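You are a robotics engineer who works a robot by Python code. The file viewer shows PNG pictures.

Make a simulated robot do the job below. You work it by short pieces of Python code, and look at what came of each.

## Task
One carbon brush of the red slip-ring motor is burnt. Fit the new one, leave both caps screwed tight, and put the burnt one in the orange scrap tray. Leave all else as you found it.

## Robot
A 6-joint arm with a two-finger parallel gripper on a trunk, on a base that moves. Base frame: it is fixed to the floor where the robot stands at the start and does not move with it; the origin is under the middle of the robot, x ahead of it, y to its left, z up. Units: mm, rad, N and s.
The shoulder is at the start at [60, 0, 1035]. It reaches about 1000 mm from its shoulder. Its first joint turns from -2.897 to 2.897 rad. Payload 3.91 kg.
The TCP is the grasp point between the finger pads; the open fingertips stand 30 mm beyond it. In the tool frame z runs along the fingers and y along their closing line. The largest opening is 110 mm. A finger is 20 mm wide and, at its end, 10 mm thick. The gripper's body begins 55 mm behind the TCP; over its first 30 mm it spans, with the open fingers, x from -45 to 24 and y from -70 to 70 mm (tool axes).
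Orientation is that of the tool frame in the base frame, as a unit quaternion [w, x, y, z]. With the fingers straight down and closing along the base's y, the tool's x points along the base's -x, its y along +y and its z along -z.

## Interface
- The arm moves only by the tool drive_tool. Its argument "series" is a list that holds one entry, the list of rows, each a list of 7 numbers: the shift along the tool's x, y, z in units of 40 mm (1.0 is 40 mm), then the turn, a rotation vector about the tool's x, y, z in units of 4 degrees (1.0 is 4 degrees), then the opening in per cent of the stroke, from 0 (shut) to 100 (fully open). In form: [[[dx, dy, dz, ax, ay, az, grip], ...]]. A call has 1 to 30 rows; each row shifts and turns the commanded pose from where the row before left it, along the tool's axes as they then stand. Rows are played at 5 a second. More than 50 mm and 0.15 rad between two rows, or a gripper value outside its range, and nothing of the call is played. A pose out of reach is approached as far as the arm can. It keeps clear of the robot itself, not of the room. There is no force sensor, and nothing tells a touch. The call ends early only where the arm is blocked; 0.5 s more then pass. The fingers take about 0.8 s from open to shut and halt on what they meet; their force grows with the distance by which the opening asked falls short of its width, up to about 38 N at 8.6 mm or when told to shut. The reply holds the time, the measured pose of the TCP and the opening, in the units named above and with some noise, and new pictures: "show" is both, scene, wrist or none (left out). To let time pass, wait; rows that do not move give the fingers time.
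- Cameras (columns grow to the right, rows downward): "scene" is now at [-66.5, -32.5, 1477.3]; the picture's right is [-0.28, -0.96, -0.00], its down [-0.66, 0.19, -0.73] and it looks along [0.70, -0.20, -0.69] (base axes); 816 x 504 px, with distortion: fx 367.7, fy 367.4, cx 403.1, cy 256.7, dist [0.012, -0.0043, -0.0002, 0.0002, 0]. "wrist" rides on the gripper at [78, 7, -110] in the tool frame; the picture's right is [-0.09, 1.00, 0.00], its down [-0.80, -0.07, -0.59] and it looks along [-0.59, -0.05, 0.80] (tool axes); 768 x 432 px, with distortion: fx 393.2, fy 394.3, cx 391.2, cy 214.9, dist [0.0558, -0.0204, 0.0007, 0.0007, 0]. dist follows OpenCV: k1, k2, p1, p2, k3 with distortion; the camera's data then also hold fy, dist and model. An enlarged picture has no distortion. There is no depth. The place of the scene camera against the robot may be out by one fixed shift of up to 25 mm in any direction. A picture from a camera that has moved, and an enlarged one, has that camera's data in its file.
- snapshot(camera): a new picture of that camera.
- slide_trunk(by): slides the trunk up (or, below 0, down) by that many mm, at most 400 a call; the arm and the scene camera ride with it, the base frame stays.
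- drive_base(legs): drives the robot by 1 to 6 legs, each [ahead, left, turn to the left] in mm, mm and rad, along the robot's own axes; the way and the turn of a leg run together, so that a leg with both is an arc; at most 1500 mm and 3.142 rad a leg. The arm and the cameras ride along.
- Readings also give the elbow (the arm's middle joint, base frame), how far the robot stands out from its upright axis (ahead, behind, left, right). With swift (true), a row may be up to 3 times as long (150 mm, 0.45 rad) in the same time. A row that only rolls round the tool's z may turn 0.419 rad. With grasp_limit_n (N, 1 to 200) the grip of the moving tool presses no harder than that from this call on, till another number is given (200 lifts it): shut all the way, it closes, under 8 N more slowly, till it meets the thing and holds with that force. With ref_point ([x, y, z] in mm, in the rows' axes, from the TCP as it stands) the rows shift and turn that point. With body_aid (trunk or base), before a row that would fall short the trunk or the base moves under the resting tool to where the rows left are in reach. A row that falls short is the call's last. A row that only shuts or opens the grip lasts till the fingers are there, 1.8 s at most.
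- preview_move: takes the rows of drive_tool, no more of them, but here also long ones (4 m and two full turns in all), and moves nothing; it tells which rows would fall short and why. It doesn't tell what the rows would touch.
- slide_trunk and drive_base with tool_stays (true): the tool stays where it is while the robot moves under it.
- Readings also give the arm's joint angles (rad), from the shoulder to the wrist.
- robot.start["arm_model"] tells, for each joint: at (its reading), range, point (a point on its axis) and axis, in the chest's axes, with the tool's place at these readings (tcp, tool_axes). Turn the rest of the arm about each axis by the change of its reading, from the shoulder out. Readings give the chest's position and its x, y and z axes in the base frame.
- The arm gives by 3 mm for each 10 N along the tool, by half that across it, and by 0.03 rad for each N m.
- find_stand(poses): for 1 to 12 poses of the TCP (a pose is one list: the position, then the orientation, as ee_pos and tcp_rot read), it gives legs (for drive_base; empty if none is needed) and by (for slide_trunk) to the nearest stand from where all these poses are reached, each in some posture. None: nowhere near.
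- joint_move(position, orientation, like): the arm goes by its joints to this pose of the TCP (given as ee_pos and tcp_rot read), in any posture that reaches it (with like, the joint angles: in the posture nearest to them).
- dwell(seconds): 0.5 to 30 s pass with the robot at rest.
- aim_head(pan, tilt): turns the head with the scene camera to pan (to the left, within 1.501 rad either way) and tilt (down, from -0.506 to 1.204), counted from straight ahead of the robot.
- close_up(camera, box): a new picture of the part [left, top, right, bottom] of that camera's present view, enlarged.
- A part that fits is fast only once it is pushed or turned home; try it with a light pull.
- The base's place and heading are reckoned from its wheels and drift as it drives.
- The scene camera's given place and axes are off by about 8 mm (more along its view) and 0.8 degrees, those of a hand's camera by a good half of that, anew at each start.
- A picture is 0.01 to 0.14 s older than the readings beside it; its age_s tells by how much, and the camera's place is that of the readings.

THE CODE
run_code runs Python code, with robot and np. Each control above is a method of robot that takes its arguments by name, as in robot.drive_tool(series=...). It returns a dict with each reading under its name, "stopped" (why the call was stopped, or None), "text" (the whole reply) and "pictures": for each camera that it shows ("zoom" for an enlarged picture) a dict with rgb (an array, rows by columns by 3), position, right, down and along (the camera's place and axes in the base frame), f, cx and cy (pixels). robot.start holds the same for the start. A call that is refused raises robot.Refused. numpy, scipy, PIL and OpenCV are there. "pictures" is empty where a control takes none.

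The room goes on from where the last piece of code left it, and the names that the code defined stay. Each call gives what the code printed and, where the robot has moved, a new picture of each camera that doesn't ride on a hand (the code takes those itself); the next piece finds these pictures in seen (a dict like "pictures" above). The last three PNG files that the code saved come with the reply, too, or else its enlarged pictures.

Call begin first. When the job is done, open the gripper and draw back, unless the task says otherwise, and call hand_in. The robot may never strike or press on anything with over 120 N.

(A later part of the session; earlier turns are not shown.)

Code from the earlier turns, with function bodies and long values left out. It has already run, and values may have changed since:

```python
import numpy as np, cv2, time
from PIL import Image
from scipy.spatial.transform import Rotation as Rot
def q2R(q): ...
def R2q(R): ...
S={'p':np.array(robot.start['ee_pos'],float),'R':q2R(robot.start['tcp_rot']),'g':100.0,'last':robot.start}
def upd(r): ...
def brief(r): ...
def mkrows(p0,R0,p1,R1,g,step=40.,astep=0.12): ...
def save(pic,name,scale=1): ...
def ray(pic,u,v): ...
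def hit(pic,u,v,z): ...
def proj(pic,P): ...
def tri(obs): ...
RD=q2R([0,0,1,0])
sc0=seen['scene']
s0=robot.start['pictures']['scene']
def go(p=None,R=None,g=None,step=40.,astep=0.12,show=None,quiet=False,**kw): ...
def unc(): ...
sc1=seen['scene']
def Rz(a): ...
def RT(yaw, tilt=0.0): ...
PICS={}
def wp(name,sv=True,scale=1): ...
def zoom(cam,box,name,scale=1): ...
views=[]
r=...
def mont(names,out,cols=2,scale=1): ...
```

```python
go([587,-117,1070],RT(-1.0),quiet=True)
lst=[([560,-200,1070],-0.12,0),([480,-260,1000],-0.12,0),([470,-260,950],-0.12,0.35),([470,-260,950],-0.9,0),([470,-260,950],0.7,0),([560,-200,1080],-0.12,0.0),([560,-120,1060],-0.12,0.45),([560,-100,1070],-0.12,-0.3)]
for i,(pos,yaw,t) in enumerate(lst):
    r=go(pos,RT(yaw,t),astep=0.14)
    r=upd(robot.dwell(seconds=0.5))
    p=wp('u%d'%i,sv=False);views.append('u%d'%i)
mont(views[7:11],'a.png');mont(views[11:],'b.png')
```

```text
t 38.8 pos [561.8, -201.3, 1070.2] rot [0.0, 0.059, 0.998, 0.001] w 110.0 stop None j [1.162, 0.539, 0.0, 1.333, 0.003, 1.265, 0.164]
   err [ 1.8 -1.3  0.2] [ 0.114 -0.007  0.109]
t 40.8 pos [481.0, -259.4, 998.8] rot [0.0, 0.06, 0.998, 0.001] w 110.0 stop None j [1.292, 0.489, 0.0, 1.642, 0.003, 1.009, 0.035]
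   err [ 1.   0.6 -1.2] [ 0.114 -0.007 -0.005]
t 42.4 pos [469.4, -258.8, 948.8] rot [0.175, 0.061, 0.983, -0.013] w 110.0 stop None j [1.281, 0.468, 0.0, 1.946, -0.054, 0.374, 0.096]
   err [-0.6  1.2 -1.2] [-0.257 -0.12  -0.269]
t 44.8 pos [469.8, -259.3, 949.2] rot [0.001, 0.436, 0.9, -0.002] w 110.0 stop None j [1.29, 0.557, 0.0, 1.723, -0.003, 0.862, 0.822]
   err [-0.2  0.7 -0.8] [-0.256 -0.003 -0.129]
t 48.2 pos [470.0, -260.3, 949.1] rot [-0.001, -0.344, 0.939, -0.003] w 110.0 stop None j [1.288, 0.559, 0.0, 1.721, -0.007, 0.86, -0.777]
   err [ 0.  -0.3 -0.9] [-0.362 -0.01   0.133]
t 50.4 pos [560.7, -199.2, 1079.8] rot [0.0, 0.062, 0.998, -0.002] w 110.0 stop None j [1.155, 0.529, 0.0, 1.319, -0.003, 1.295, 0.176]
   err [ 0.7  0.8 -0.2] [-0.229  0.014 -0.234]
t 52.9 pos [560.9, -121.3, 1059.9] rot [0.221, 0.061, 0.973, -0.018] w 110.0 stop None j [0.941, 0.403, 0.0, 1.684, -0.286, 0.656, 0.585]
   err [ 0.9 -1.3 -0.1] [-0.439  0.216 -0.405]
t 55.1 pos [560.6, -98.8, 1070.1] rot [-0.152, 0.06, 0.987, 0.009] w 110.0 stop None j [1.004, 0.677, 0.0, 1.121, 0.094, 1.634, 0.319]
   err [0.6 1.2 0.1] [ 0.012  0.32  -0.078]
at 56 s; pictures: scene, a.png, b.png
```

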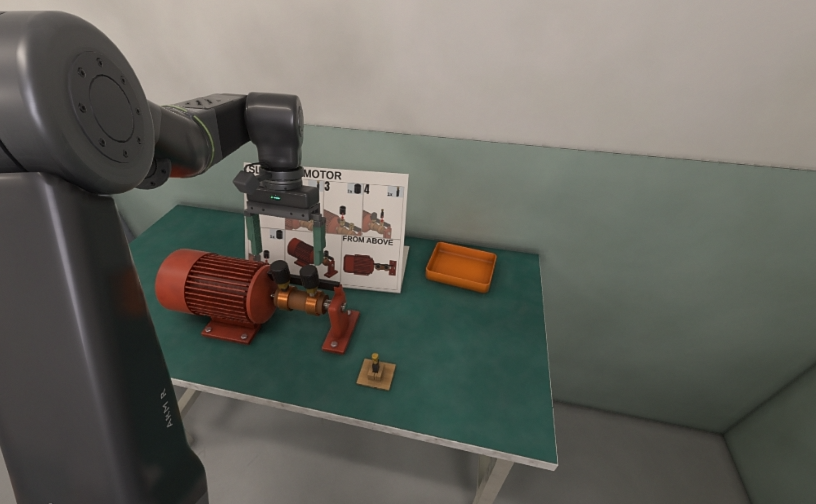

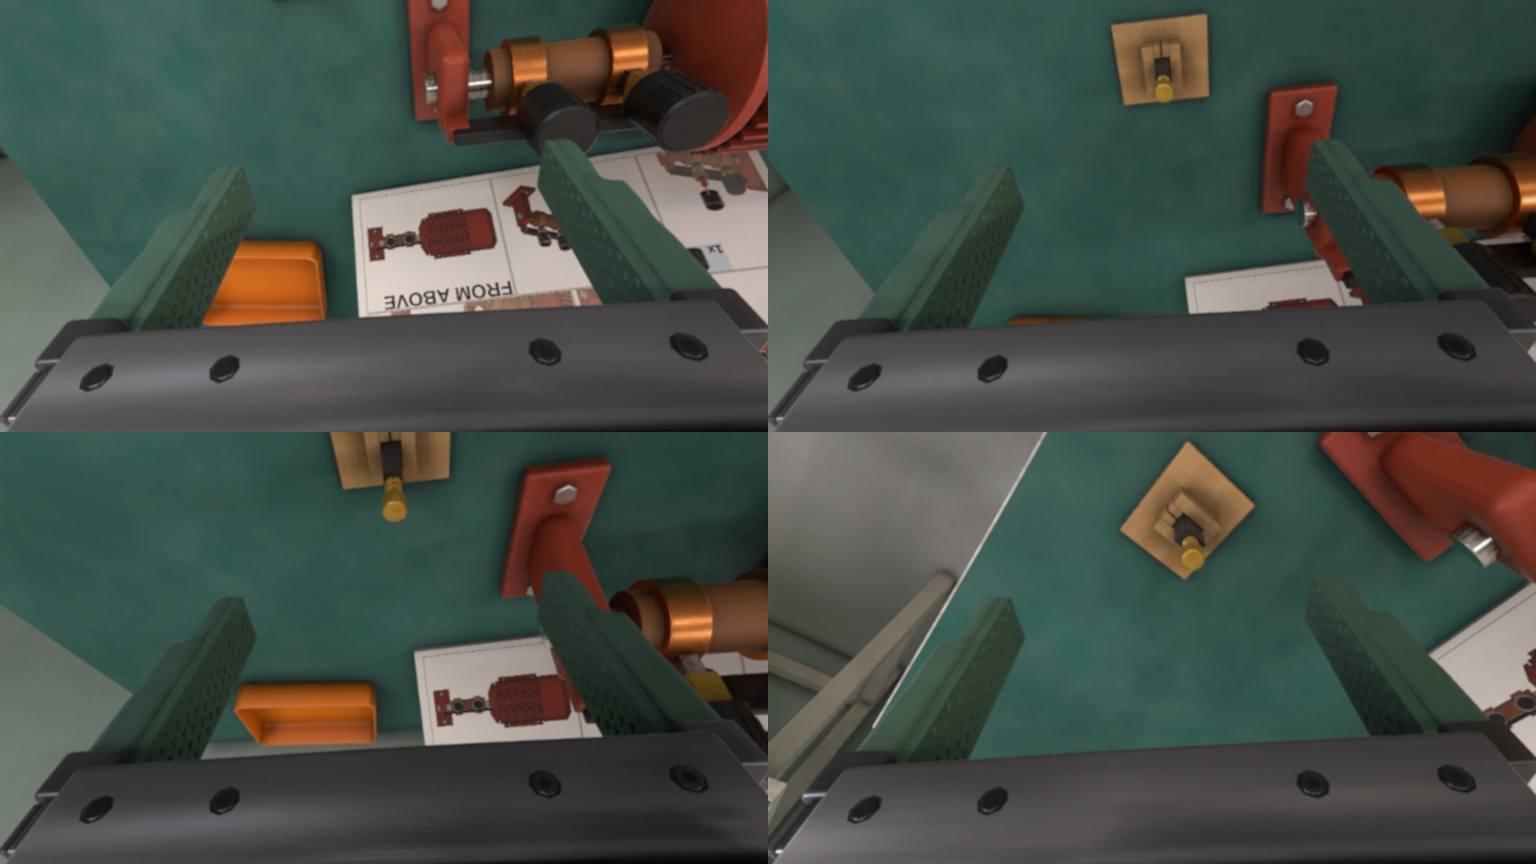

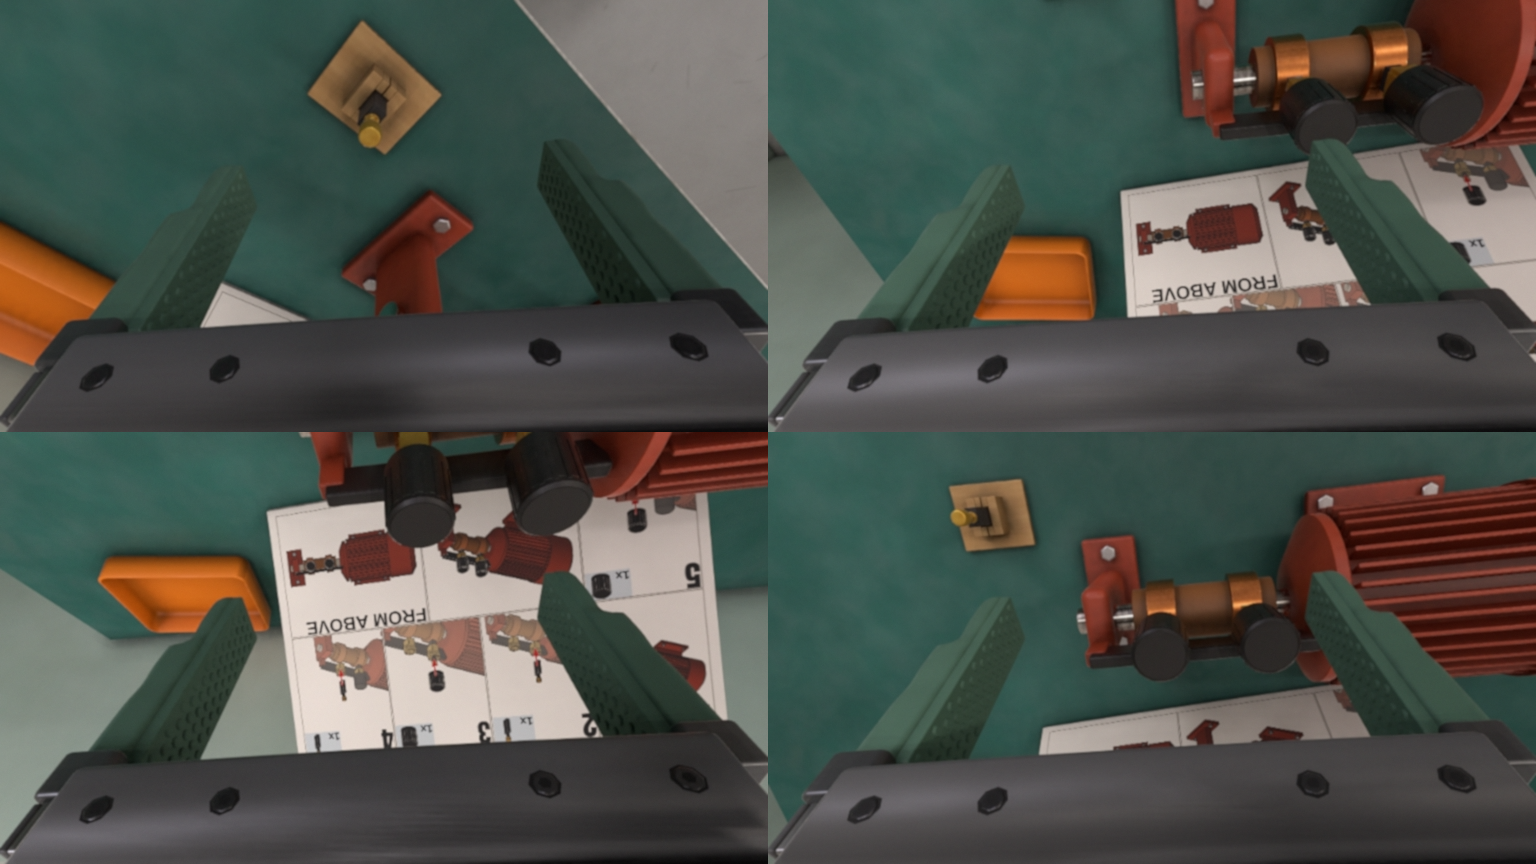

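```python
from scipy.optimize import least_squares
man={
'v0':dict(capR=(408,126),capL=(536,112),cardR=(273,193)),
'v1':dict(capR=(393,133),capL=(481,197),cardR=(156,65),mbA=(571,92),mbB=(629,144)),
'v2':dict(capR=(377,129),capL=(390,222),cardL=(320,260)),
'v3':dict(capR=(370,114),capL=(307,198),cardL=(152,171)),
'v4':dict(capR=(416,111),pb1=(327,45),sFL=(217,53),sBL=(275,94),sBR=(241,144),sFR=(185,107),head=(203,131),cardR=(413,223)),
'v5':dict(capR=(406,94),pb1=(357,89),pb2=(457,77),sFL=(301,158),sBL=(356,153),sBR=(365,208),sFR=(312,211),head=(326,218)),
'v6':dict(capR=(392,88),pb2=(474,19),sFL=(439,151),sBL=(480,189),sFR=(401,187),head=(446,223)),
'u0':dict(capL=(693,121),cardR=(352,196)),
'u1':dict(sFR=(344,25),sFL=(439,15),sBL=(441,97),sBR=(356,105),head=(396,93),pb1=(536,108),cardR=(417,278)),
'u2':dict(sBL=(450,46),sBR=(343,57),head=(395,78),pb1=(566,62),cardR=(414,219)),
'u3':dict(sFL=(420,10),sBL=(486,74),sBR=(417,147),sFR=(353,97),head=(424,127)),
'u4':dict(sFR=(362,21),sFL=(441,95),sBL=(385,154),sBR=(308,93),head=(370,138),pb1=(441,226),cardR=(223,283)),
'u5':dict(capL=(681,114),cardR=(353,191)),
'u6':dict(capR=(419,91),capL=(553,76),cardR=(267,79)),
'u7':dict(capR=(392,222),capL=(502,212),pb1=(340,122),mbA=(558,70),mbB=(663,57),sFR=(181,53),sFL=(254,47),sBL=(267,113),sBR=(198,119),head=(190,86),cardR=(274,297)),
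}
# nominal mount in tool frame
def camR(p): return np.stack([p['right'],p['down'],p['along']],1)
ms=[(PICS[n]['tR'].T@(PICS[n]['position']-PICS[n]['tp']),Rot.from_matrix(PICS[n]['tR'].T@camR(PICS[n])).as_rotvec()) for n in views]
print(np.array([np.r_[a,b] for a,b in ms]))
mt0=np.mean([a for a,b in ms],0);mR0=Rot.from_rotvec(np.array([b for a,b in ms])).mean().as_matrix()
# SIFT tracks
mask=np.full((432,768),255,np.uint8)
cv2.fillPoly(mask,[np.array([(0,432),(0,380),(60,315),(100,305),(160,205),(215,160),(250,160),(265,205),(208,318),(595,298),(532,190),(538,135),(580,135),(640,180),(720,282),(768,300),(768,432)])],0)
sift=cv2.SIFT_create(contrastThreshold=0.02)
F={}
for n in views:
    g=cv2.cvtColor(PICS[n]['rgb'],cv2.COLOR_RGB2GRAY);k,d=sift.detectAndCompute(g,mask);F[n]=(np.array([x.pt for x in k])-0.25,d)
bf=cv2.BFMatcher();par={}
def find(a):
    while par.setdefault(a,a)!=a: a=par[a]
    return a
for i,a in enumerate(views):
    for b in views[i+1:]:
        for m,m2 in bf.knnMatch(F[a][1],F[b][1],k=2):
            if m.distance<0.65*m2.distance:
                X,e=tri([(PICS[a],*F[a][0][m.queryIdx]),(PICS[b],*F[b][0][m.trainIdx])])
                if max(e)<4 and 770<X[2]<1100 and X[0]>690:
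                    par[find((a,m.queryIdx))]=find((b,m.trainIdx))
tr={}
for k in list(par): tr.setdefault(find(k),[]).append(k)
tr=[t for t in tr.values() if len(t)>=3 and len({a for a,b in t})==len(t)]
print(len(tr))
obs=[];names=sorted({k for v in man.values() for k in v})
for n,v in man.items():
    for k,uv in v.items(): obs.append((views.index(n),names.index(k),*uv))
for t in tr[:80]:
    names.append('s%d'%len(names))
    for a,b in t: obs.append((views.index(a),len(names)-1,*F[a][0][b]))
obs=np.array(obs,float);vi=obs[:,0].astype(int);pi=obs[:,1].astype(int)
X0=np.array([tri([(PICS[views[int(o[0])]],o[2],o[3]) for o in obs[pi==j]])[0] for j in range(len(names))])
p=PICS['v0'];Kw=np.array([[p['f'],0,p['cx']],[0,p['fy'],p['cy']],[0,0,1]])
und=cv2.undistortPoints(obs[:,None,2:4].copy(),Kw,p['dist'])[:,0]
TP=np.array([PICS[n]['position']-camR(PICS[n])@mR0.T@mt0 for n in views]);TR=np.array([camR(PICS[n])@mR0.T for n in views])
nv=len(views)
def res(x):
    mt=mt0+x[:3];mR=mR0@Rot.from_rotvec(x[3:6]/300).as_matrix()
    dv=x[6:6+6*nv].reshape(nv,6);X=x[6+6*nv:].reshape(-1,3)
    Rv=TR@Rot.from_rotvec(dv[:,3:]/300).as_matrix();C=TP+dv[:,:3]+Rv@mt;Rc=Rv@mR
    c=np.einsum('nji,nj->ni',Rc[vi],X[pi]-C[vi])
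    e=(c[:,:2]/c[:,2:]-und)*393/0.7
    return np.r_[e.ravel(),(dv[:,:3]/0.4).ravel(),(dv[:,3:]/0.5).ravel(),x[:3]/4,x[3:6]/2.5]
sol=least_squares(res,np.r_[np.zeros(6+6*nv),X0.ravel()],loss='soft_l1',max_nfev=40)
x=sol.x;print('mount d',x[:3],np.degrees(x[3:6]/300));e=res(x)[:2*len(obs)]*0.7;print('rms',np.sqrt(np.mean(e**2)),np.median(abs(e)))
cov=np.linalg.pinv(sol.jac.T@sol.jac);print('sd',np.sqrt(np.diag(cov))[:6])
print(x[6:6+6*nv].reshape(nv,6))
XP={n:v for n,v in zip(names,x[6+6*nv:].reshape(-1,3))}
for n in names:
    if not n[1:].isdigit(): print(n,XP[n])
mt=mt0+x[:3];mR=mR0@Rot.from_rotvec(x[3:6]/300).as_matrix()
```

```text
[[  77.616    6.457 -110.046   -0.485   -0.526    1.596]
 [  78.259    6.439 -109.853   -0.483   -0.525    1.597]
 [  77.829    4.689 -109.943   -0.48    -0.524    1.597]
 [  78.761    6.784 -110.385   -0.481   -0.525    1.599]
 [  76.977    8.332 -111.134   -0.483   -0.524    1.598]
 [  78.193    8.724 -111.758   -0.482   -0.525    1.595]
 [  78.356    8.681 -111.053   -0.48    -0.528    1.596]
 [  78.21     8.009 -110.875   -0.482   -0.525    1.599]
 [  77.859    5.935 -110.479   -0.481   -0.525    1.6  ]
 [  77.567    6.521 -110.818   -0.485   -0.525    1.594]
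 [  76.144    6.376 -110.988   -0.481   -0.524    1.597]
 [  76.568    6.402 -110.133   -0.484   -0.524    1.595]
 [  77.269    6.296 -110.245   -0.482   -0.524    1.599]
 [  77.167    6.541 -109.049   -0.483   -0.526    1.598]
 [  79.181    8.191 -110.597   -0.481   -0.525    1.596]]
286
mount d [ 0.179 -0.599  6.589] [-0.268 -0.055  0.048]
rms 2.9075785370726974 0.1358869859262316
sd [0.575 0.427 1.136 0.468 0.526 0.595]
[[ 0.22  -0.12   0.094 -0.169  0.195 -0.059]
 [ 0.076  0.494 -0.065 -0.122 -0.126  0.08 ]
 [-2.201 -0.144  0.289 -0.217 -0.075  0.133]
 [ 0.506 -0.215 -0.146 -0.093  0.371  0.114]
 [-0.432 -0.073  0.092  0.227 -0.328  0.007]
 [-0.212 -0.096 -0.184  0.113  0.1    0.072]
 [-0.183  0.183  0.076  0.319 -0.096 -0.12 ]
 [ 0.515 -0.316 -0.236  0.181 -0.356  0.057]
 [-0.089 -0.031  0.071  0.    -0.142  0.031]
 [ 0.499 -0.391 -0.09   0.214  0.121 -0.12 ]
 [ 0.105  1.369  0.096 -0.258  0.21   0.06 ]
 [-0.282 -0.316 -0.164  0.103  0.311  0.497]
 [-0.073  0.48  -0.018 -0.406  0.197 -0.586]
 [-0.063  0.512  0.254  0.215 -0.429 -0.01 ]
 [ 0.204 -0.074 -0.039 -0.137 -0.083 -0.221]]
capL [604.88  -45.216 970.05 ]
capR [ 598.118 -110.257  970.507]
cardL [739.895 136.901 784.434]
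cardR [ 728.    -283.261  787.466]
head [ 491.555 -259.981  852.846]
mbA [544.689  52.508 797.054]
mbB [552.88  142.5   796.977]
pb1 [ 547.094 -156.838  798.378]
pb2 [ 638.116 -162.185  812.404]
sBL [ 525.651 -228.691  786.376]
sBR [ 517.542 -298.137  786.771]
sFL [ 466.586 -222.437  784.89 ]
sFR [ 458.061 -290.924  786.815]
at 56 s; pictures: none, as the robot has not moved
```

```python
for i in range(6):
    r=upd(robot.dwell(seconds=0.5));s=robot.snapshot(camera='wrist');p=s['pictures']['wrist']
    print(r['ee_pos'],r['tcp_rot'],r['joint angles'],r['chest position'],p['position'],p['along'],p['right'])
print(s.keys())
e2=np.linalg.norm(e.reshape(-1,2),axis=1)
for o,ee in zip(obs,e2):
    if ee>2: print(views[int(o[0])],names[int(o[1])],o[2:],round(ee,1))
```

```text
[561.6, -100.6, 1069.6] [-0.15, 0.061, 0.987, 0.008] [1.002, 0.675, 0.0, 1.122, 0.093, 1.63, 0.319] [29.5, -214.2, 1036.3] [ 520.1  -87.  1198.7] [ 0.317 -0.094 -0.944] [ 0.205  0.978 -0.028]
[561.6, -100.6, 1069.5] [-0.15, 0.061, 0.987, 0.008] [1.002, 0.675, 0.0, 1.122, 0.093, 1.63, 0.319] [29.5, -214.2, 1036.3] [ 520.1  -86.9 1198.7] [ 0.317 -0.094 -0.944] [ 0.205  0.978 -0.028]
[561.6, -100.6, 1069.5] [-0.15, 0.061, 0.987, 0.008] [1.002, 0.675, 0.0, 1.122, 0.093, 1.63, 0.319] [29.5, -214.2, 1036.3] [ 520.1  -86.9 1198.7] [ 0.317 -0.094 -0.944] [ 0.205  0.978 -0.028]
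[561.6, -100.6, 1069.5] [-0.15, 0.061, 0.987, 0.008] [1.002, 0.675, 0.0, 1.122, 0.093, 1.63, 0.319] [29.5, -214.2, 1036.3] [ 520.1  -86.9 1198.6] [ 0.317 -0.094 -0.944] [ 0.205  0.978 -0.028]
[561.6, -100.6, 1069.5] [-0.15, 0.061, 0.987, 0.008] [1.002, 0.675, 0.0, 1.122, 0.093, 1.63, 0.319] [29.5, -214.2, 1036.3] [ 520.1  -86.9 1198.6] [ 0.317 -0.094 -0.944] [ 0.205  0.978 -0.028]
[561.6, -100.6, 1069.5] [-0.15, 0.061, 0.987, 0.008] [1.002, 0.675, 0.0, 1.122, 0.093, 1.63, 0.319] [29.5, -214.2, 1036.3] [ 520.1  -86.9 1198.6] [ 0.317 -0.094 -0.944] [ 0.205  0.978 -0.028]
dict_keys(['stopped', 'text', 'taken', 'pictures'])
v2 capL [390. 222.] 3.3
v5 sFR [312. 211.] 2.6
v6 sFL [439. 151.] 50.0
v6 sBL [480. 189.] 56.0
v6 sFR [401. 187.] 51.0
u4 cardR [223. 283.] 5.9
u6 s52 [423.347 139.281] 2.3
u5 s52 [501.452 235.085] 2.1
at 59 s; pictures: scene
```

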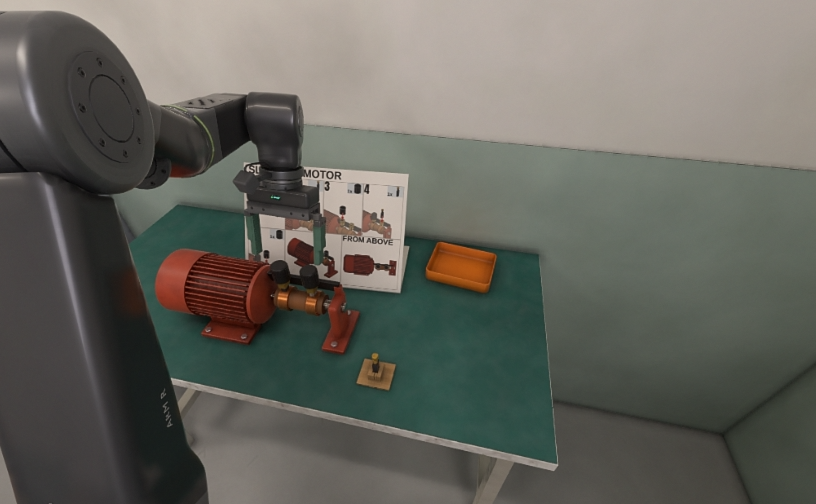

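```python
iv=views.index('v6')
for o in obs:
    if o[0]==iv:
        n=names[int(o[1])]
        if n in('sFL','sBL','sFR'): o[1]=names.index({'sFL':'sBL','sBL':'sBR','sFR':'sFL'}[n])
keep=~((obs[:,0]==views.index('u4'))&(obs[:,1]==names.index('cardR')))
obs=obs[keep];vi=obs[:,0].astype(int);pi=obs[:,1].astype(int)
und=cv2.undistortPoints(obs[:,None,2:4].copy(),Kw,PICS['v0']['dist'])[:,0]
out={}
for mode in('tcp','cam'):
    if mode=='cam':
        TP=np.array([PICS[n]['position']-camR(PICS[n])@mR0.T@mt0 for n in views]);TR=np.array([camR(PICS[n])@mR0.T for n in views])
    else:
        TP=np.array([PICS[n]['tp'] for n in views]);TR=np.array([PICS[n]['tR'] for n in views])
    sol=least_squares(res,x,loss='soft_l1',max_nfev=40);xx=sol.x
    print(mode,'cost',sol.cost,'mount d',xx[:3],np.degrees(xx[3:6]/300),'mt',mt0+xx[:3])
    print(xx[6:6+6*nv].reshape(nv,6).std(0))
    XP={n:v for n,v in zip(names,xx[6+6*nv:].reshape(-1,3))}
    for n in names:
        if not n[1:].isdigit(): print('  ',n,XP[n])
    out[mode]=xx
x=out['cam'];mt=mt0+x[:3];mR=mR0@Rot.from_rotvec(x[3:6]/300).as_matrix()
print(x[6:6+6*nv].reshape(nv,6))
print(TP-np.array([PICS[n]['tp'] for n in views]))
# fingertip check
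tp=dict(PICS['v0']);tp.update(position=mt,right=mR[:,0],down=mR[:,1],along=mR[:,2])
print(proj(tp,[[10,55,30],[-10,55,30],[10,-55,30],[-10,-55,30],[0,0,0],[0,0,30]]))
tp0=dict(PICS['v0']);tp0.update(position=mt0,right=mR0[:,0],down=mR0[:,1],along=mR0[:,2])
print(proj(tp0,[[10,55,30],[-10,55,30],[10,-55,30],[-10,-55,30]]))
```

```text
tcp cost 101.32239490778979 mount d [ 0.208 -0.712  8.802] [-0.125  0.058  0.004] mt [  77.939    6.246 -101.688]
[0.317 0.343 0.148 0.283 0.333 0.334]
   capL [603.927 -45.003 967.973]
   capR [ 597.272 -109.843  968.376]
   cardL [737.869 136.837 782.359]
   cardR [ 728.138 -283.306  782.966]
   head [ 491.193 -259.478  849.859]
   mbA [543.34   52.651 795.5  ]
   mbB [551.419 142.906 794.988]
   pb1 [ 546.275 -156.28   795.93 ]
   pb2 [ 638.108 -163.588  803.066]
   sBL [ 525.057 -228.025  783.523]
   sBR [ 517.09  -297.625  783.677]
   sFL [ 465.722 -221.942  782.855]
   sFR [ 457.454 -290.712  783.805]
cam cost 104.9460955052953 mount d [ 0.068 -0.641  6.347] [-0.206 -0.036  0.004] mt [  77.799    6.318 -104.143]
[0.635 0.418 0.135 0.231 0.247 0.169]
   capL [604.837 -45.113 969.914]
   capR [ 598.126 -110.257  970.372]
   cardL [740.681 139.077 781.702]
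   cardR [ 728.952 -283.952  785.74 ]
   head [ 491.503 -260.016  852.761]
   mbA [544.355  52.878 796.285]
   mbB [552.518 143.239 795.974]
   pb1 [ 546.842 -156.788  798.513]
   pb2 [ 638.515 -163.374  807.905]
   sBL [ 525.43  -228.537  786.443]
   sBR [ 517.368 -298.01   786.923]
   sFL [ 466.108 -222.447  786.325]
   sFR [ 457.869 -290.857  787.733]
[[ 0.206 -0.123  0.097 -0.156  0.19  -0.066]
 [ 0.077  0.492 -0.102 -0.226 -0.151  0.116]
 [-2.209 -0.144  0.217 -0.355 -0.127  0.146]
 [ 0.504 -0.224 -0.147 -0.097  0.381  0.116]
 [-0.478 -0.064  0.152  0.343 -0.379 -0.022]
 [-0.209 -0.066 -0.09   0.338 -0.073  0.021]
 [-0.142  0.142  0.012  0.023  0.275 -0.085]
 [ 0.533 -0.407 -0.218  0.258 -0.394  0.096]
 [-0.058 -0.045  0.062  0.007 -0.136  0.183]
 [ 0.546 -0.431 -0.139  0.327  0.234  0.069]
 [ 0.068  1.228  0.078 -0.187  0.2    0.002]
 [-0.288 -0.153 -0.135  0.032  0.142  0.019]
 [-0.056  0.407  0.006 -0.33   0.144 -0.532]
 [-0.079  0.523  0.24   0.17  -0.397 -0.02 ]
 [ 0.177 -0.086 -0.013 -0.093 -0.055 -0.2  ]]
[[ 0.303 -0.374 -0.286]
 [-0.11  -0.659 -0.615]
 [ 2.226 -0.604 -0.702]
 [ 0.963 -0.697 -0.158]
 [ 1.689  0.344  0.641]
 [ 1.884  0.251  1.238]
 [ 1.36  -0.63   0.612]
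 [-0.412  1.037  0.361]
 [-0.38  -1.196 -0.078]
 [ 0.194 -0.164  0.579]
 [ 0.394 -1.513  0.399]
 [ 1.182  0.555 -0.308]
 [ 0.293 -0.645 -0.299]
 [ 1.11  -0.682 -0.93 ]
 [-1.25   1.358  0.518]]
[[539.823 134.661]
 [532.73  181.249]
 [246.694 158.399]
 [261.773 201.482]
 [392.776 216.345]
 [392.503 170.322]]
[[532.653 128.888]
 [526.332 174.491]
 [249.57  152.028]
 [263.935 194.354]]
at 59 s; pictures: none, as the robot has not moved
```

```python
x=out['tcp'];mt=mt0+x[:3];mR=mR0@Rot.from_rotvec(x[3:6]/300).as_matrix()
XP={n:v for n,v in zip(names,x[6+6*nv:].reshape(-1,3))}
def cal(p):
    q=dict(p);Rc=p['tR']@mR;q.update(position=p['tp']+p['tR']@mt,right=Rc[:,0],down=Rc[:,1],along=Rc[:,2]);return q
def C(n): return cal(PICS[n])
def settle(t=0.5): return upd(robot.dwell(seconds=t))
def zoomat(P,half,name,scale=1):
    p=wp('tmp',sv=False);u,v=proj(cal(p),P)[0]
    hw=half;hh=half*432/768
    u=min(max(u,hw),768-hw);v=min(max(v,hh),432-hh)
    return zoom('wrist',[u-hw,v-hh,u+hw,v+hh],name,scale)
YAW=-0.10
go([520,-105,1040],RT(YAW,0.2),quiet=True)
go([520,-102,960],RT(YAW,0.5));settle()
wp('s1')
zoomat([597,-110,935],160,'s1z',1.6)
```

```text
t 61.4 pos [522.0, -102.3, 959.3] rot [0.244, 0.049, 0.968, -0.016] w 110.0 stop None j [0.92, 0.515, 0.0, 2.011, -0.892, 0.243, 1.222]
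   err [ 2.  -0.3 -0.7] [-0.369  0.371 -0.169]
at 62 s; pictures: scene, s1.png, s1z.png
```

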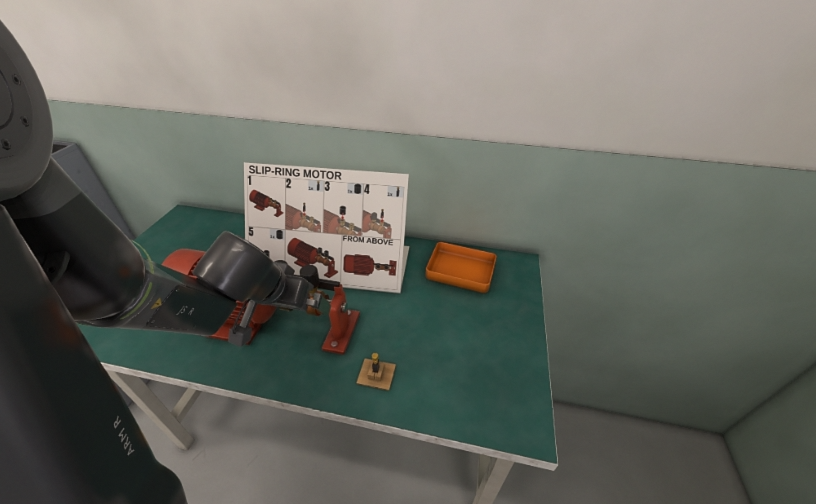

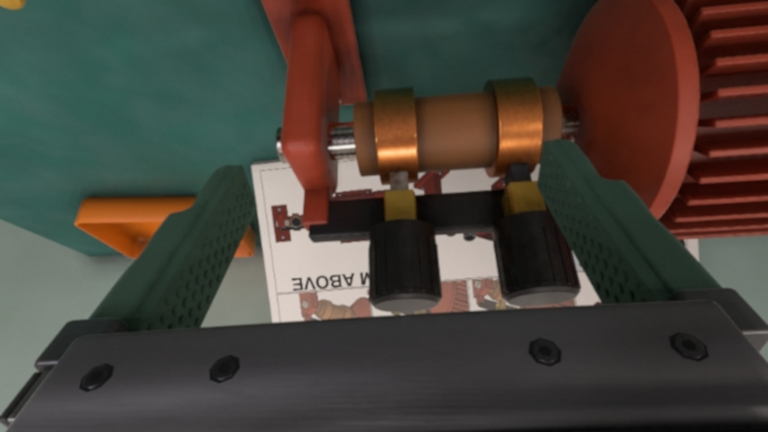

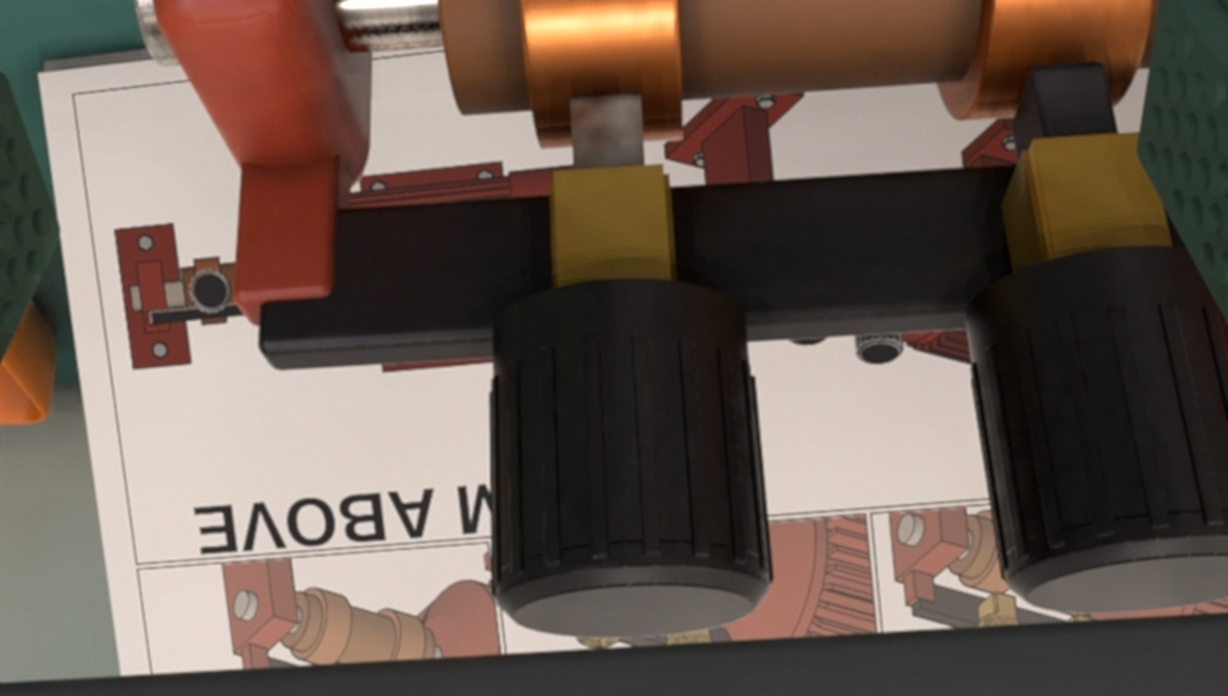

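```python
ax=Rz(YAW)[:,0];ay=Rz(YAW)[:,1];cR=XP['capR'].copy();cL=XP['capL'].copy()
def hitp(pic,u,v,P,n):
    o,d=ray(pic,u,v);return o+d*((P-o)@n)/(d@n)
def loc(P,O=None):
    O=cR if O is None else O
    return np.array([(P-O)@ax,(P-O)@ay,P[2]])
z=C('s1z');print(z['rgb'].shape)
for n,(u,v),d in [('cap bottom front',(620,280),-16),('cap top front',(632,585),-14),('cap side L',(494,590),0),('cap side R',(771,577),0),('cap side bot L',(494,325),0),('cap side bot R',(745,315),0),('holder bot L',(553,171),-10),('holder bot R',(666,166),-10),('brush foot L',(571,98),-7),('brush foot R',(640,95),-7),('bar bottom',(800,182),10),('bar top front',(800,320),10),('bar top back',(800,337),17)]:
    print(n,loc(hitp(z,u/1.6,v/1.6,cR+ax*d,ax)))
go([520,-105,1040],RT(YAW,0.2),quiet=True)
go([cR[0],cR[1],1030],RT(YAW),g=50);settle()
zoomat(cR,110,'t1',1.3)
def circ(c,r,n=48): 
    t=np.linspace(0,2*np.pi,n+1);return np.array(c)+r*np.stack([np.cos(t),np.sin(t),0*t],1)
def overlay(name,lines,out,scale=1.5,col=(0,255,255),pic=None):
    p=C(name) if pic is None else pic;im=cv2.resize(p['rgb'],None,fx=scale,fy=scale,interpolation=cv2.INTER_CUBIC)
    for L in lines:
        uv=(proj(p,L)+0.5)*scale-0.5
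        cv2.polylines(im,[np.round(uv*16).astype(np.int32)],False,col,1,cv2.LINE_AA,4)
    Image.fromarray(im).save(out)
overlay('t1',[circ(cR,14),circ(cR-[0,0,2.5],16.5),circ(cR-[0,0,38],16)],'t1.png')
```

```text
(435, 768, 3)
cap bottom front [-16.      0.988 931.85 ]
cap top front [-14.      0.448 970.403]
cap side L [  0.    -17.684 966.835]
cap side R [  0.     17.567 967.094]
cap side bot L [ -0.    -17.21  930.154]
cap side bot R [ -0.     17.259 931.056]
holder bot L [-10.     -7.566 912.157]
holder bot R [-10.      7.858 912.6  ]
brush foot L [ -7.     -4.892 898.96 ]
brush foot R [ -7.      4.904 899.287]
bar bottom [ 10.     27.702 906.005]
bar top front [ 10.     25.541 928.176]
bar top back [ 17.     25.931 927.981]
t 64.2 pos [597.2, -110.0, 1031.1] rot [0.0, 0.051, 0.999, -0.001] w 55.2 stop None j [0.998, 0.654, 0.0, 1.265, -0.002, 1.218, 0.311]
   err [-0.072 -0.157  1.1  ] [-0.114  0.006 -0.115]
at 65 s; pictures: scene, t1.png
```

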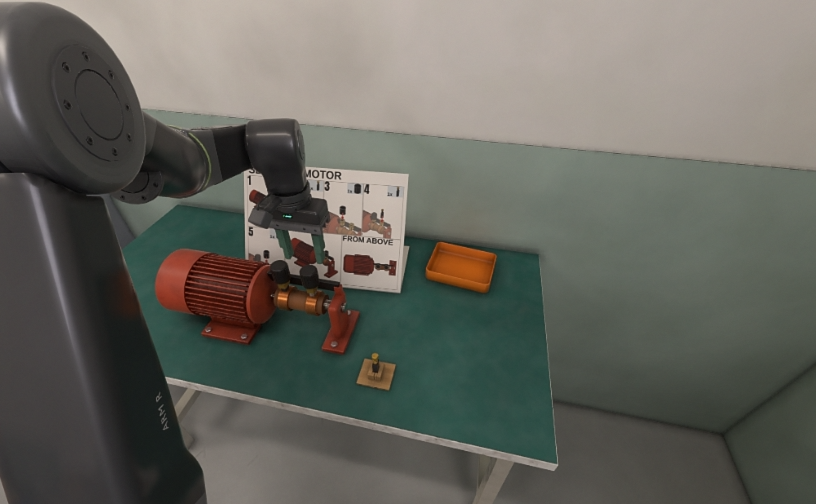

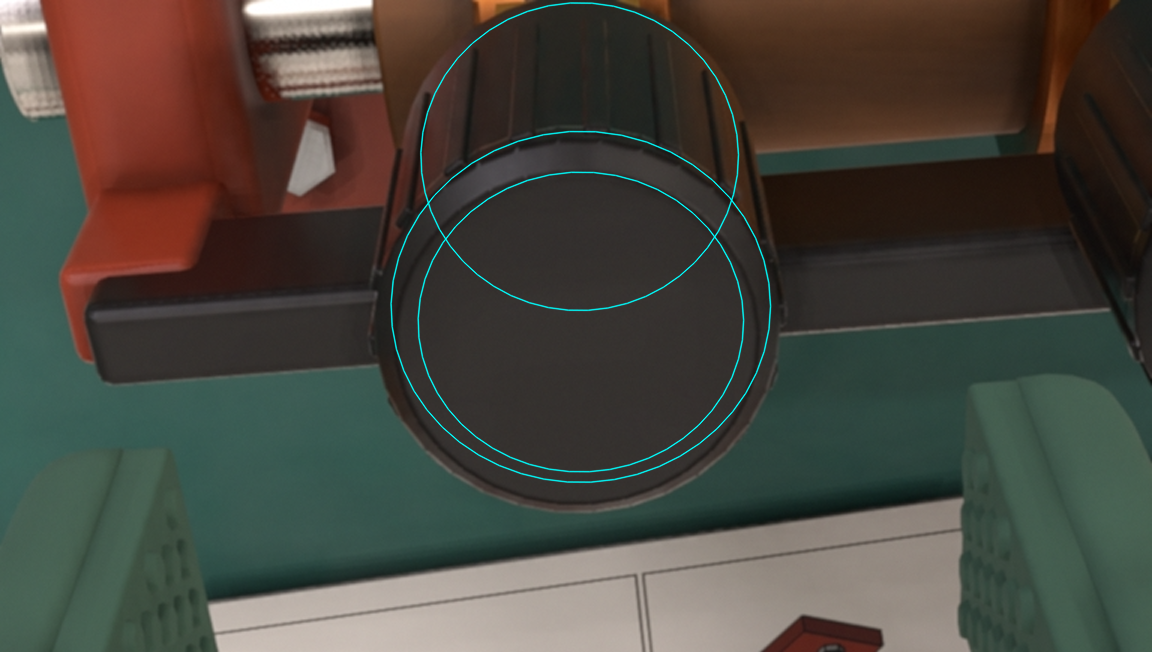

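```python
cR=np.array([597.3,-109.9,970.3]);cL=np.array([603.9,-45.0,970.3])
go([cL[0],cL[1],1030],RT(YAW),g=50);settle()
zoomat(cL,110,'t2',1.3)
overlay('t2',[circ(cL,15.5),circ(cL-[0,0,39],17)],'t2.png')
go([cR[0],cR[1],1030],RT(-2.55),g=46,astep=0.14);settle()
zoomat(cR,110,'t3',1.3)
overlay('t3',[circ(cR,15.5),circ(cR-[0,0,39],17)],'t3.png')
zoom('scene',[255,250,345,306],'ref0',1.4)
```

```text
t 65.6 pos [605.3, -44.3, 1031.4] rot [0.0, 0.051, 0.999, -0.002] w 55.2 stop None j [0.888, 0.691, 0.0, 1.204, -0.005, 1.244, 0.422]
   err [1.4 0.7 1.4] [-0.229  0.011 -0.115]
t 70.2 pos [598.4, -110.0, 1029.5] rot [0.0, 0.957, 0.29, -0.003] w 50.7 stop None j [0.998, 0.66, 0.0, 1.26, -0.002, 1.225, 2.761]
   err [ 1.1 -0.1 -0.5] [-0.1    0.329 -0.179]
at 71 s; pictures: scene, t2.png, t3.png, ref0.png
```

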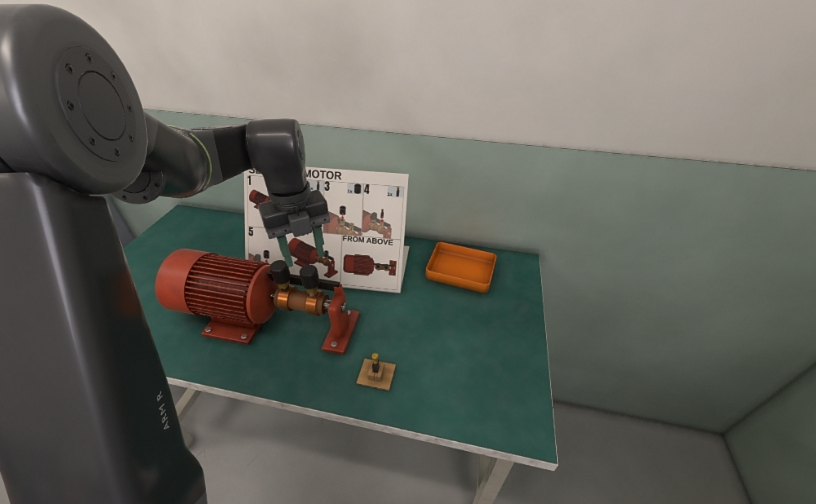

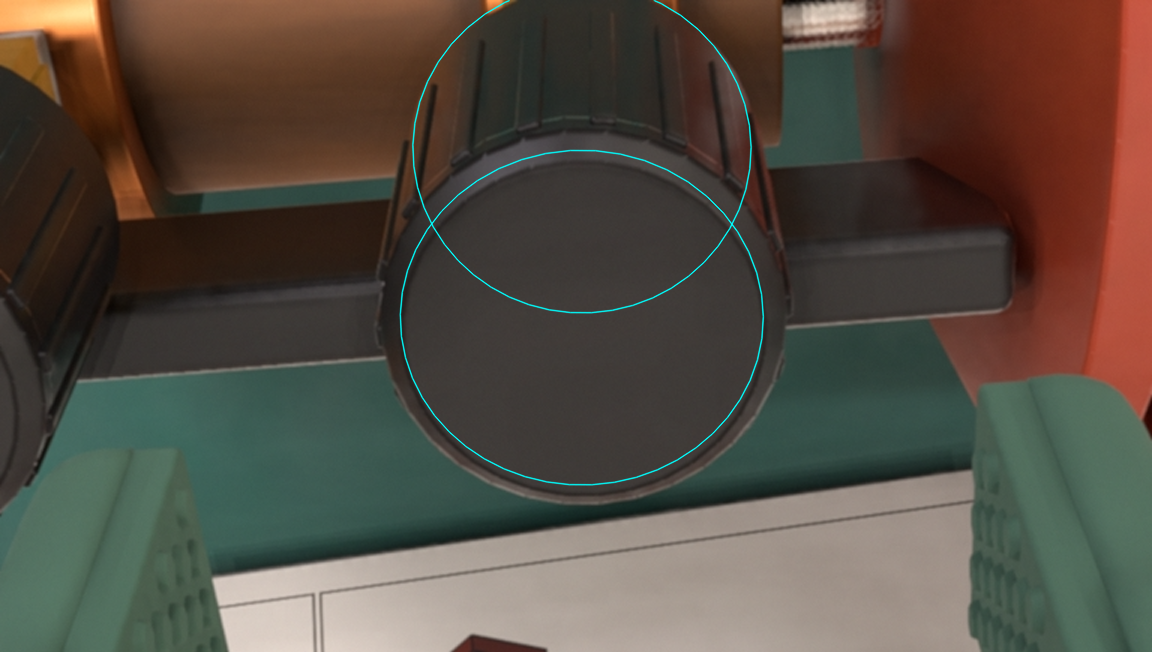

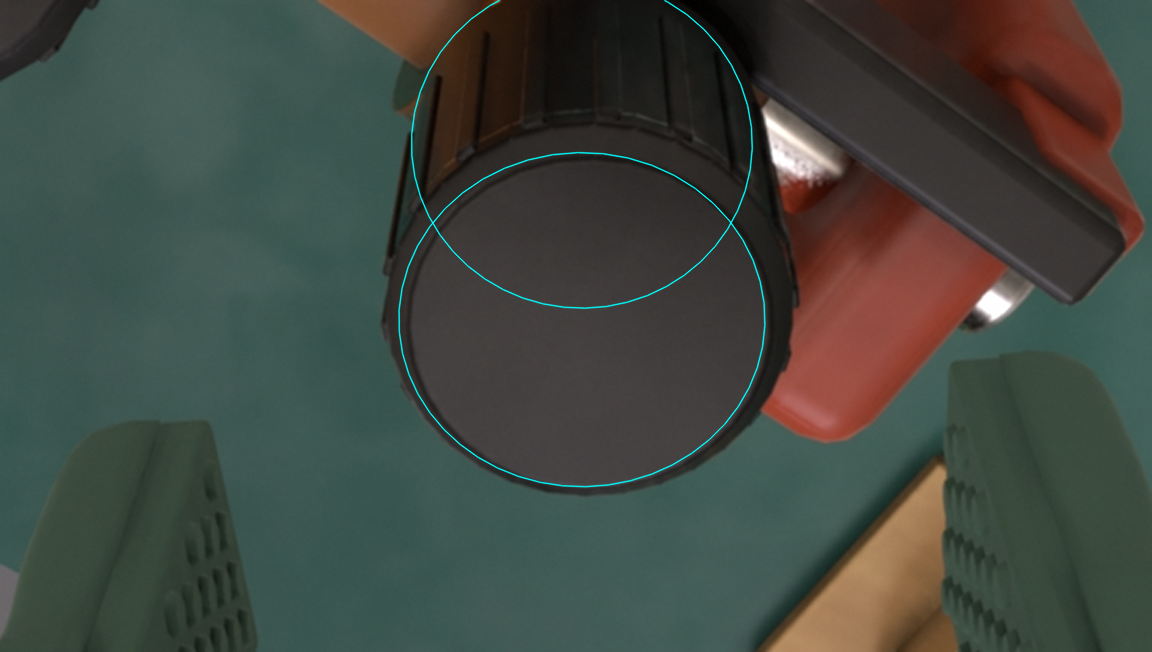

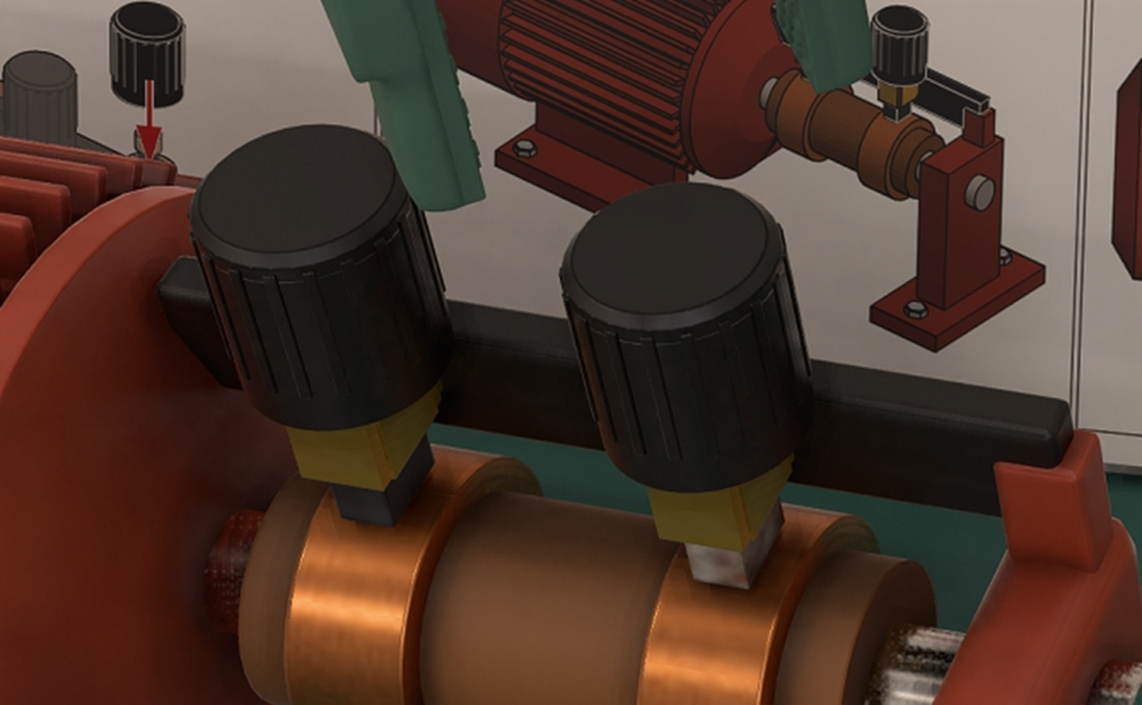

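```python
cR=np.array([597.6,-109.8,970.5]);cL=np.array([604.6,-45.0,970.5])
go([cR[0],cR[1],975],step=15);settle()
go(g=0);settle();brief(S['last'])
wp('g1',sv=False)
yaw=-2.55
yaw+=0.8
go([cR[0],cR[1],975.3],RT(yaw),astep=0.08);settle();brief(S['last'])
wp('g2',sv=False)
mont(['g1','g2'],'a.png')
zoom('scene',[255,240,345,306],'b',1.2)
```

```text
t 71.9 pos [599.9, -109.6, 973.8] rot [0.0, 0.957, 0.291, -0.003] w 50.7 stop None j [0.998, 0.728, 0.0, 1.319, -0.002, 1.096, 2.759]
   err [ 2.3  0.2 -1.2] [-0.1    0.329 -0.069]
t 73.5 pos [598.3, -109.5, 975.0] rot [0.001, 0.956, 0.292, 0.001] w 33.6 stop None j [0.998, 0.724, 0.0, 1.325, -0.003, 1.089, 2.761]
   err [0.7 0.3 0. ] [-0.076 -0.143  0.074]
t 74.0 pos [598.3, -109.5, 975.0] rot [0.001, 0.956, 0.292, 0.001] w 33.6 stop None j [0.998, 0.724, 0.0, 1.325, -0.003, 1.089, 2.761]
t 76.4 pos [598.1, -109.3, 975.2] rot [0.002, 0.77, 0.639, 0.001] w 33.6 stop None j [0.998, 0.724, 0.0, 1.325, -0.002, 1.087, 1.965]
   err [ 0.5  0.5 -0.1] [-0.102 -0.235 -0.356]
t 76.9 pos [598.1, -109.3, 975.2] rot [0.002, 0.769, 0.639, 0.001] w 33.6 stop None j [0.998, 0.724, 0.0, 1.325, -0.002, 1.087, 1.963]
at 77 s; pictures: scene, a.png, b.png
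```

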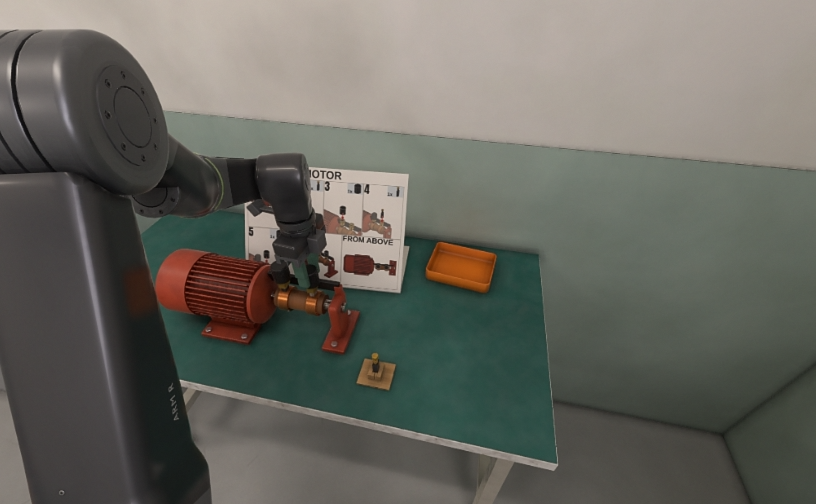

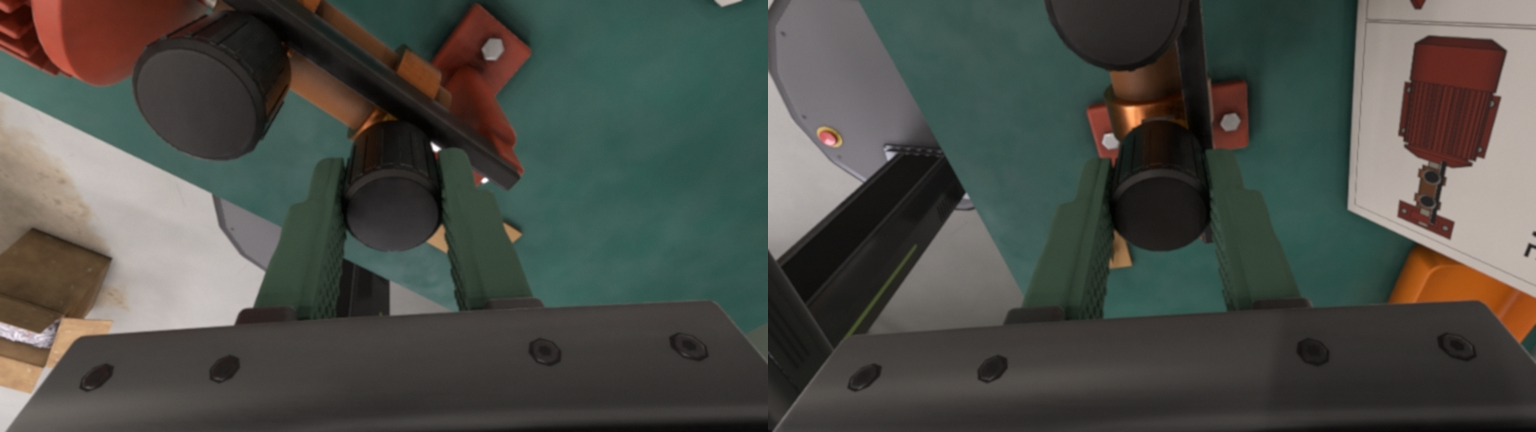

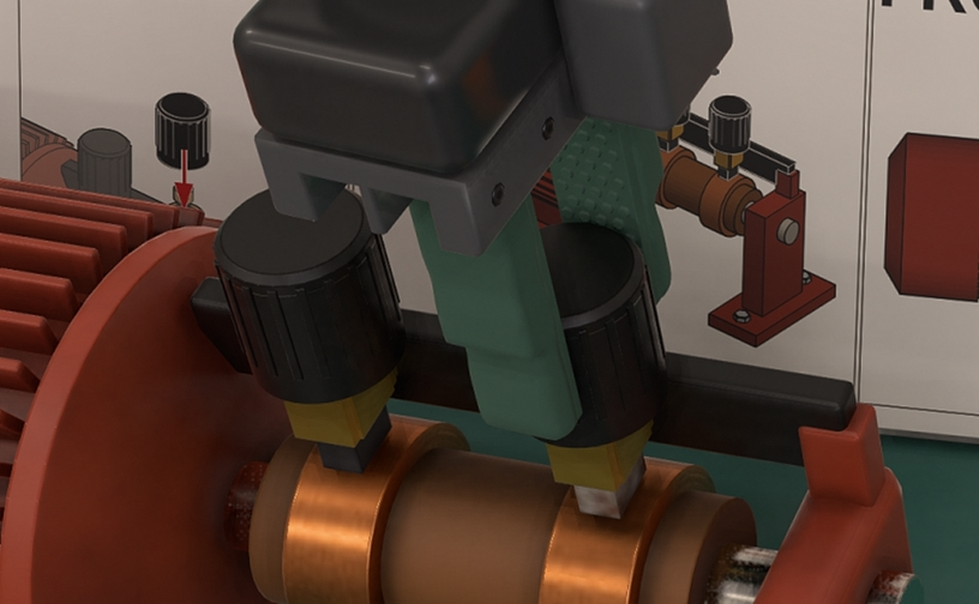

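```python
def capz(name): 
    p=zoom('wrist',[320,105,470,260],name);return p
capz('k0')
zc=975.3
for i in range(5):
    yaw+=0.92;zc+=0.45
    go([cR[0],cR[1],zc],RT(yaw),astep=0.12,quiet=True);r=settle();print(round(yaw,2),round(zc,2),r['ee_pos'],r['gripper_width'],r['joint angles'][-1])
    capz('k%d'%(i+1))
for i in range(6):
    PICS['k%dc'%i]={'rgb':np.clip(255*(PICS['k%d'%i]['rgb'][:,170:600]/255.)**0.6,0,255).astype(np.uint8)}
mont(['k%dc'%i for i in range(6)],'a.png',cols=3)
zoom('scene',[255,240,345,306],'b',1.2)
import os
for i in range(6): os.remove('k%d.png'%i)
```

```text
-0.83 975.75 [597.8, -109.5, 975.5] 33.6 1.04
0.09 976.2 [596.6, -111.8, 975.2] 33.6 0.12
1.01 976.65 [596.8, -112.1, 975.5] 33.6 -0.796
1.93 977.1 [599.3, -110.7, 976.3] 33.6 -1.712
2.85 977.55 [599.6, -110.5, 976.6] 33.6 -2.637
at 89 s; pictures: scene, a.png, b.png
```

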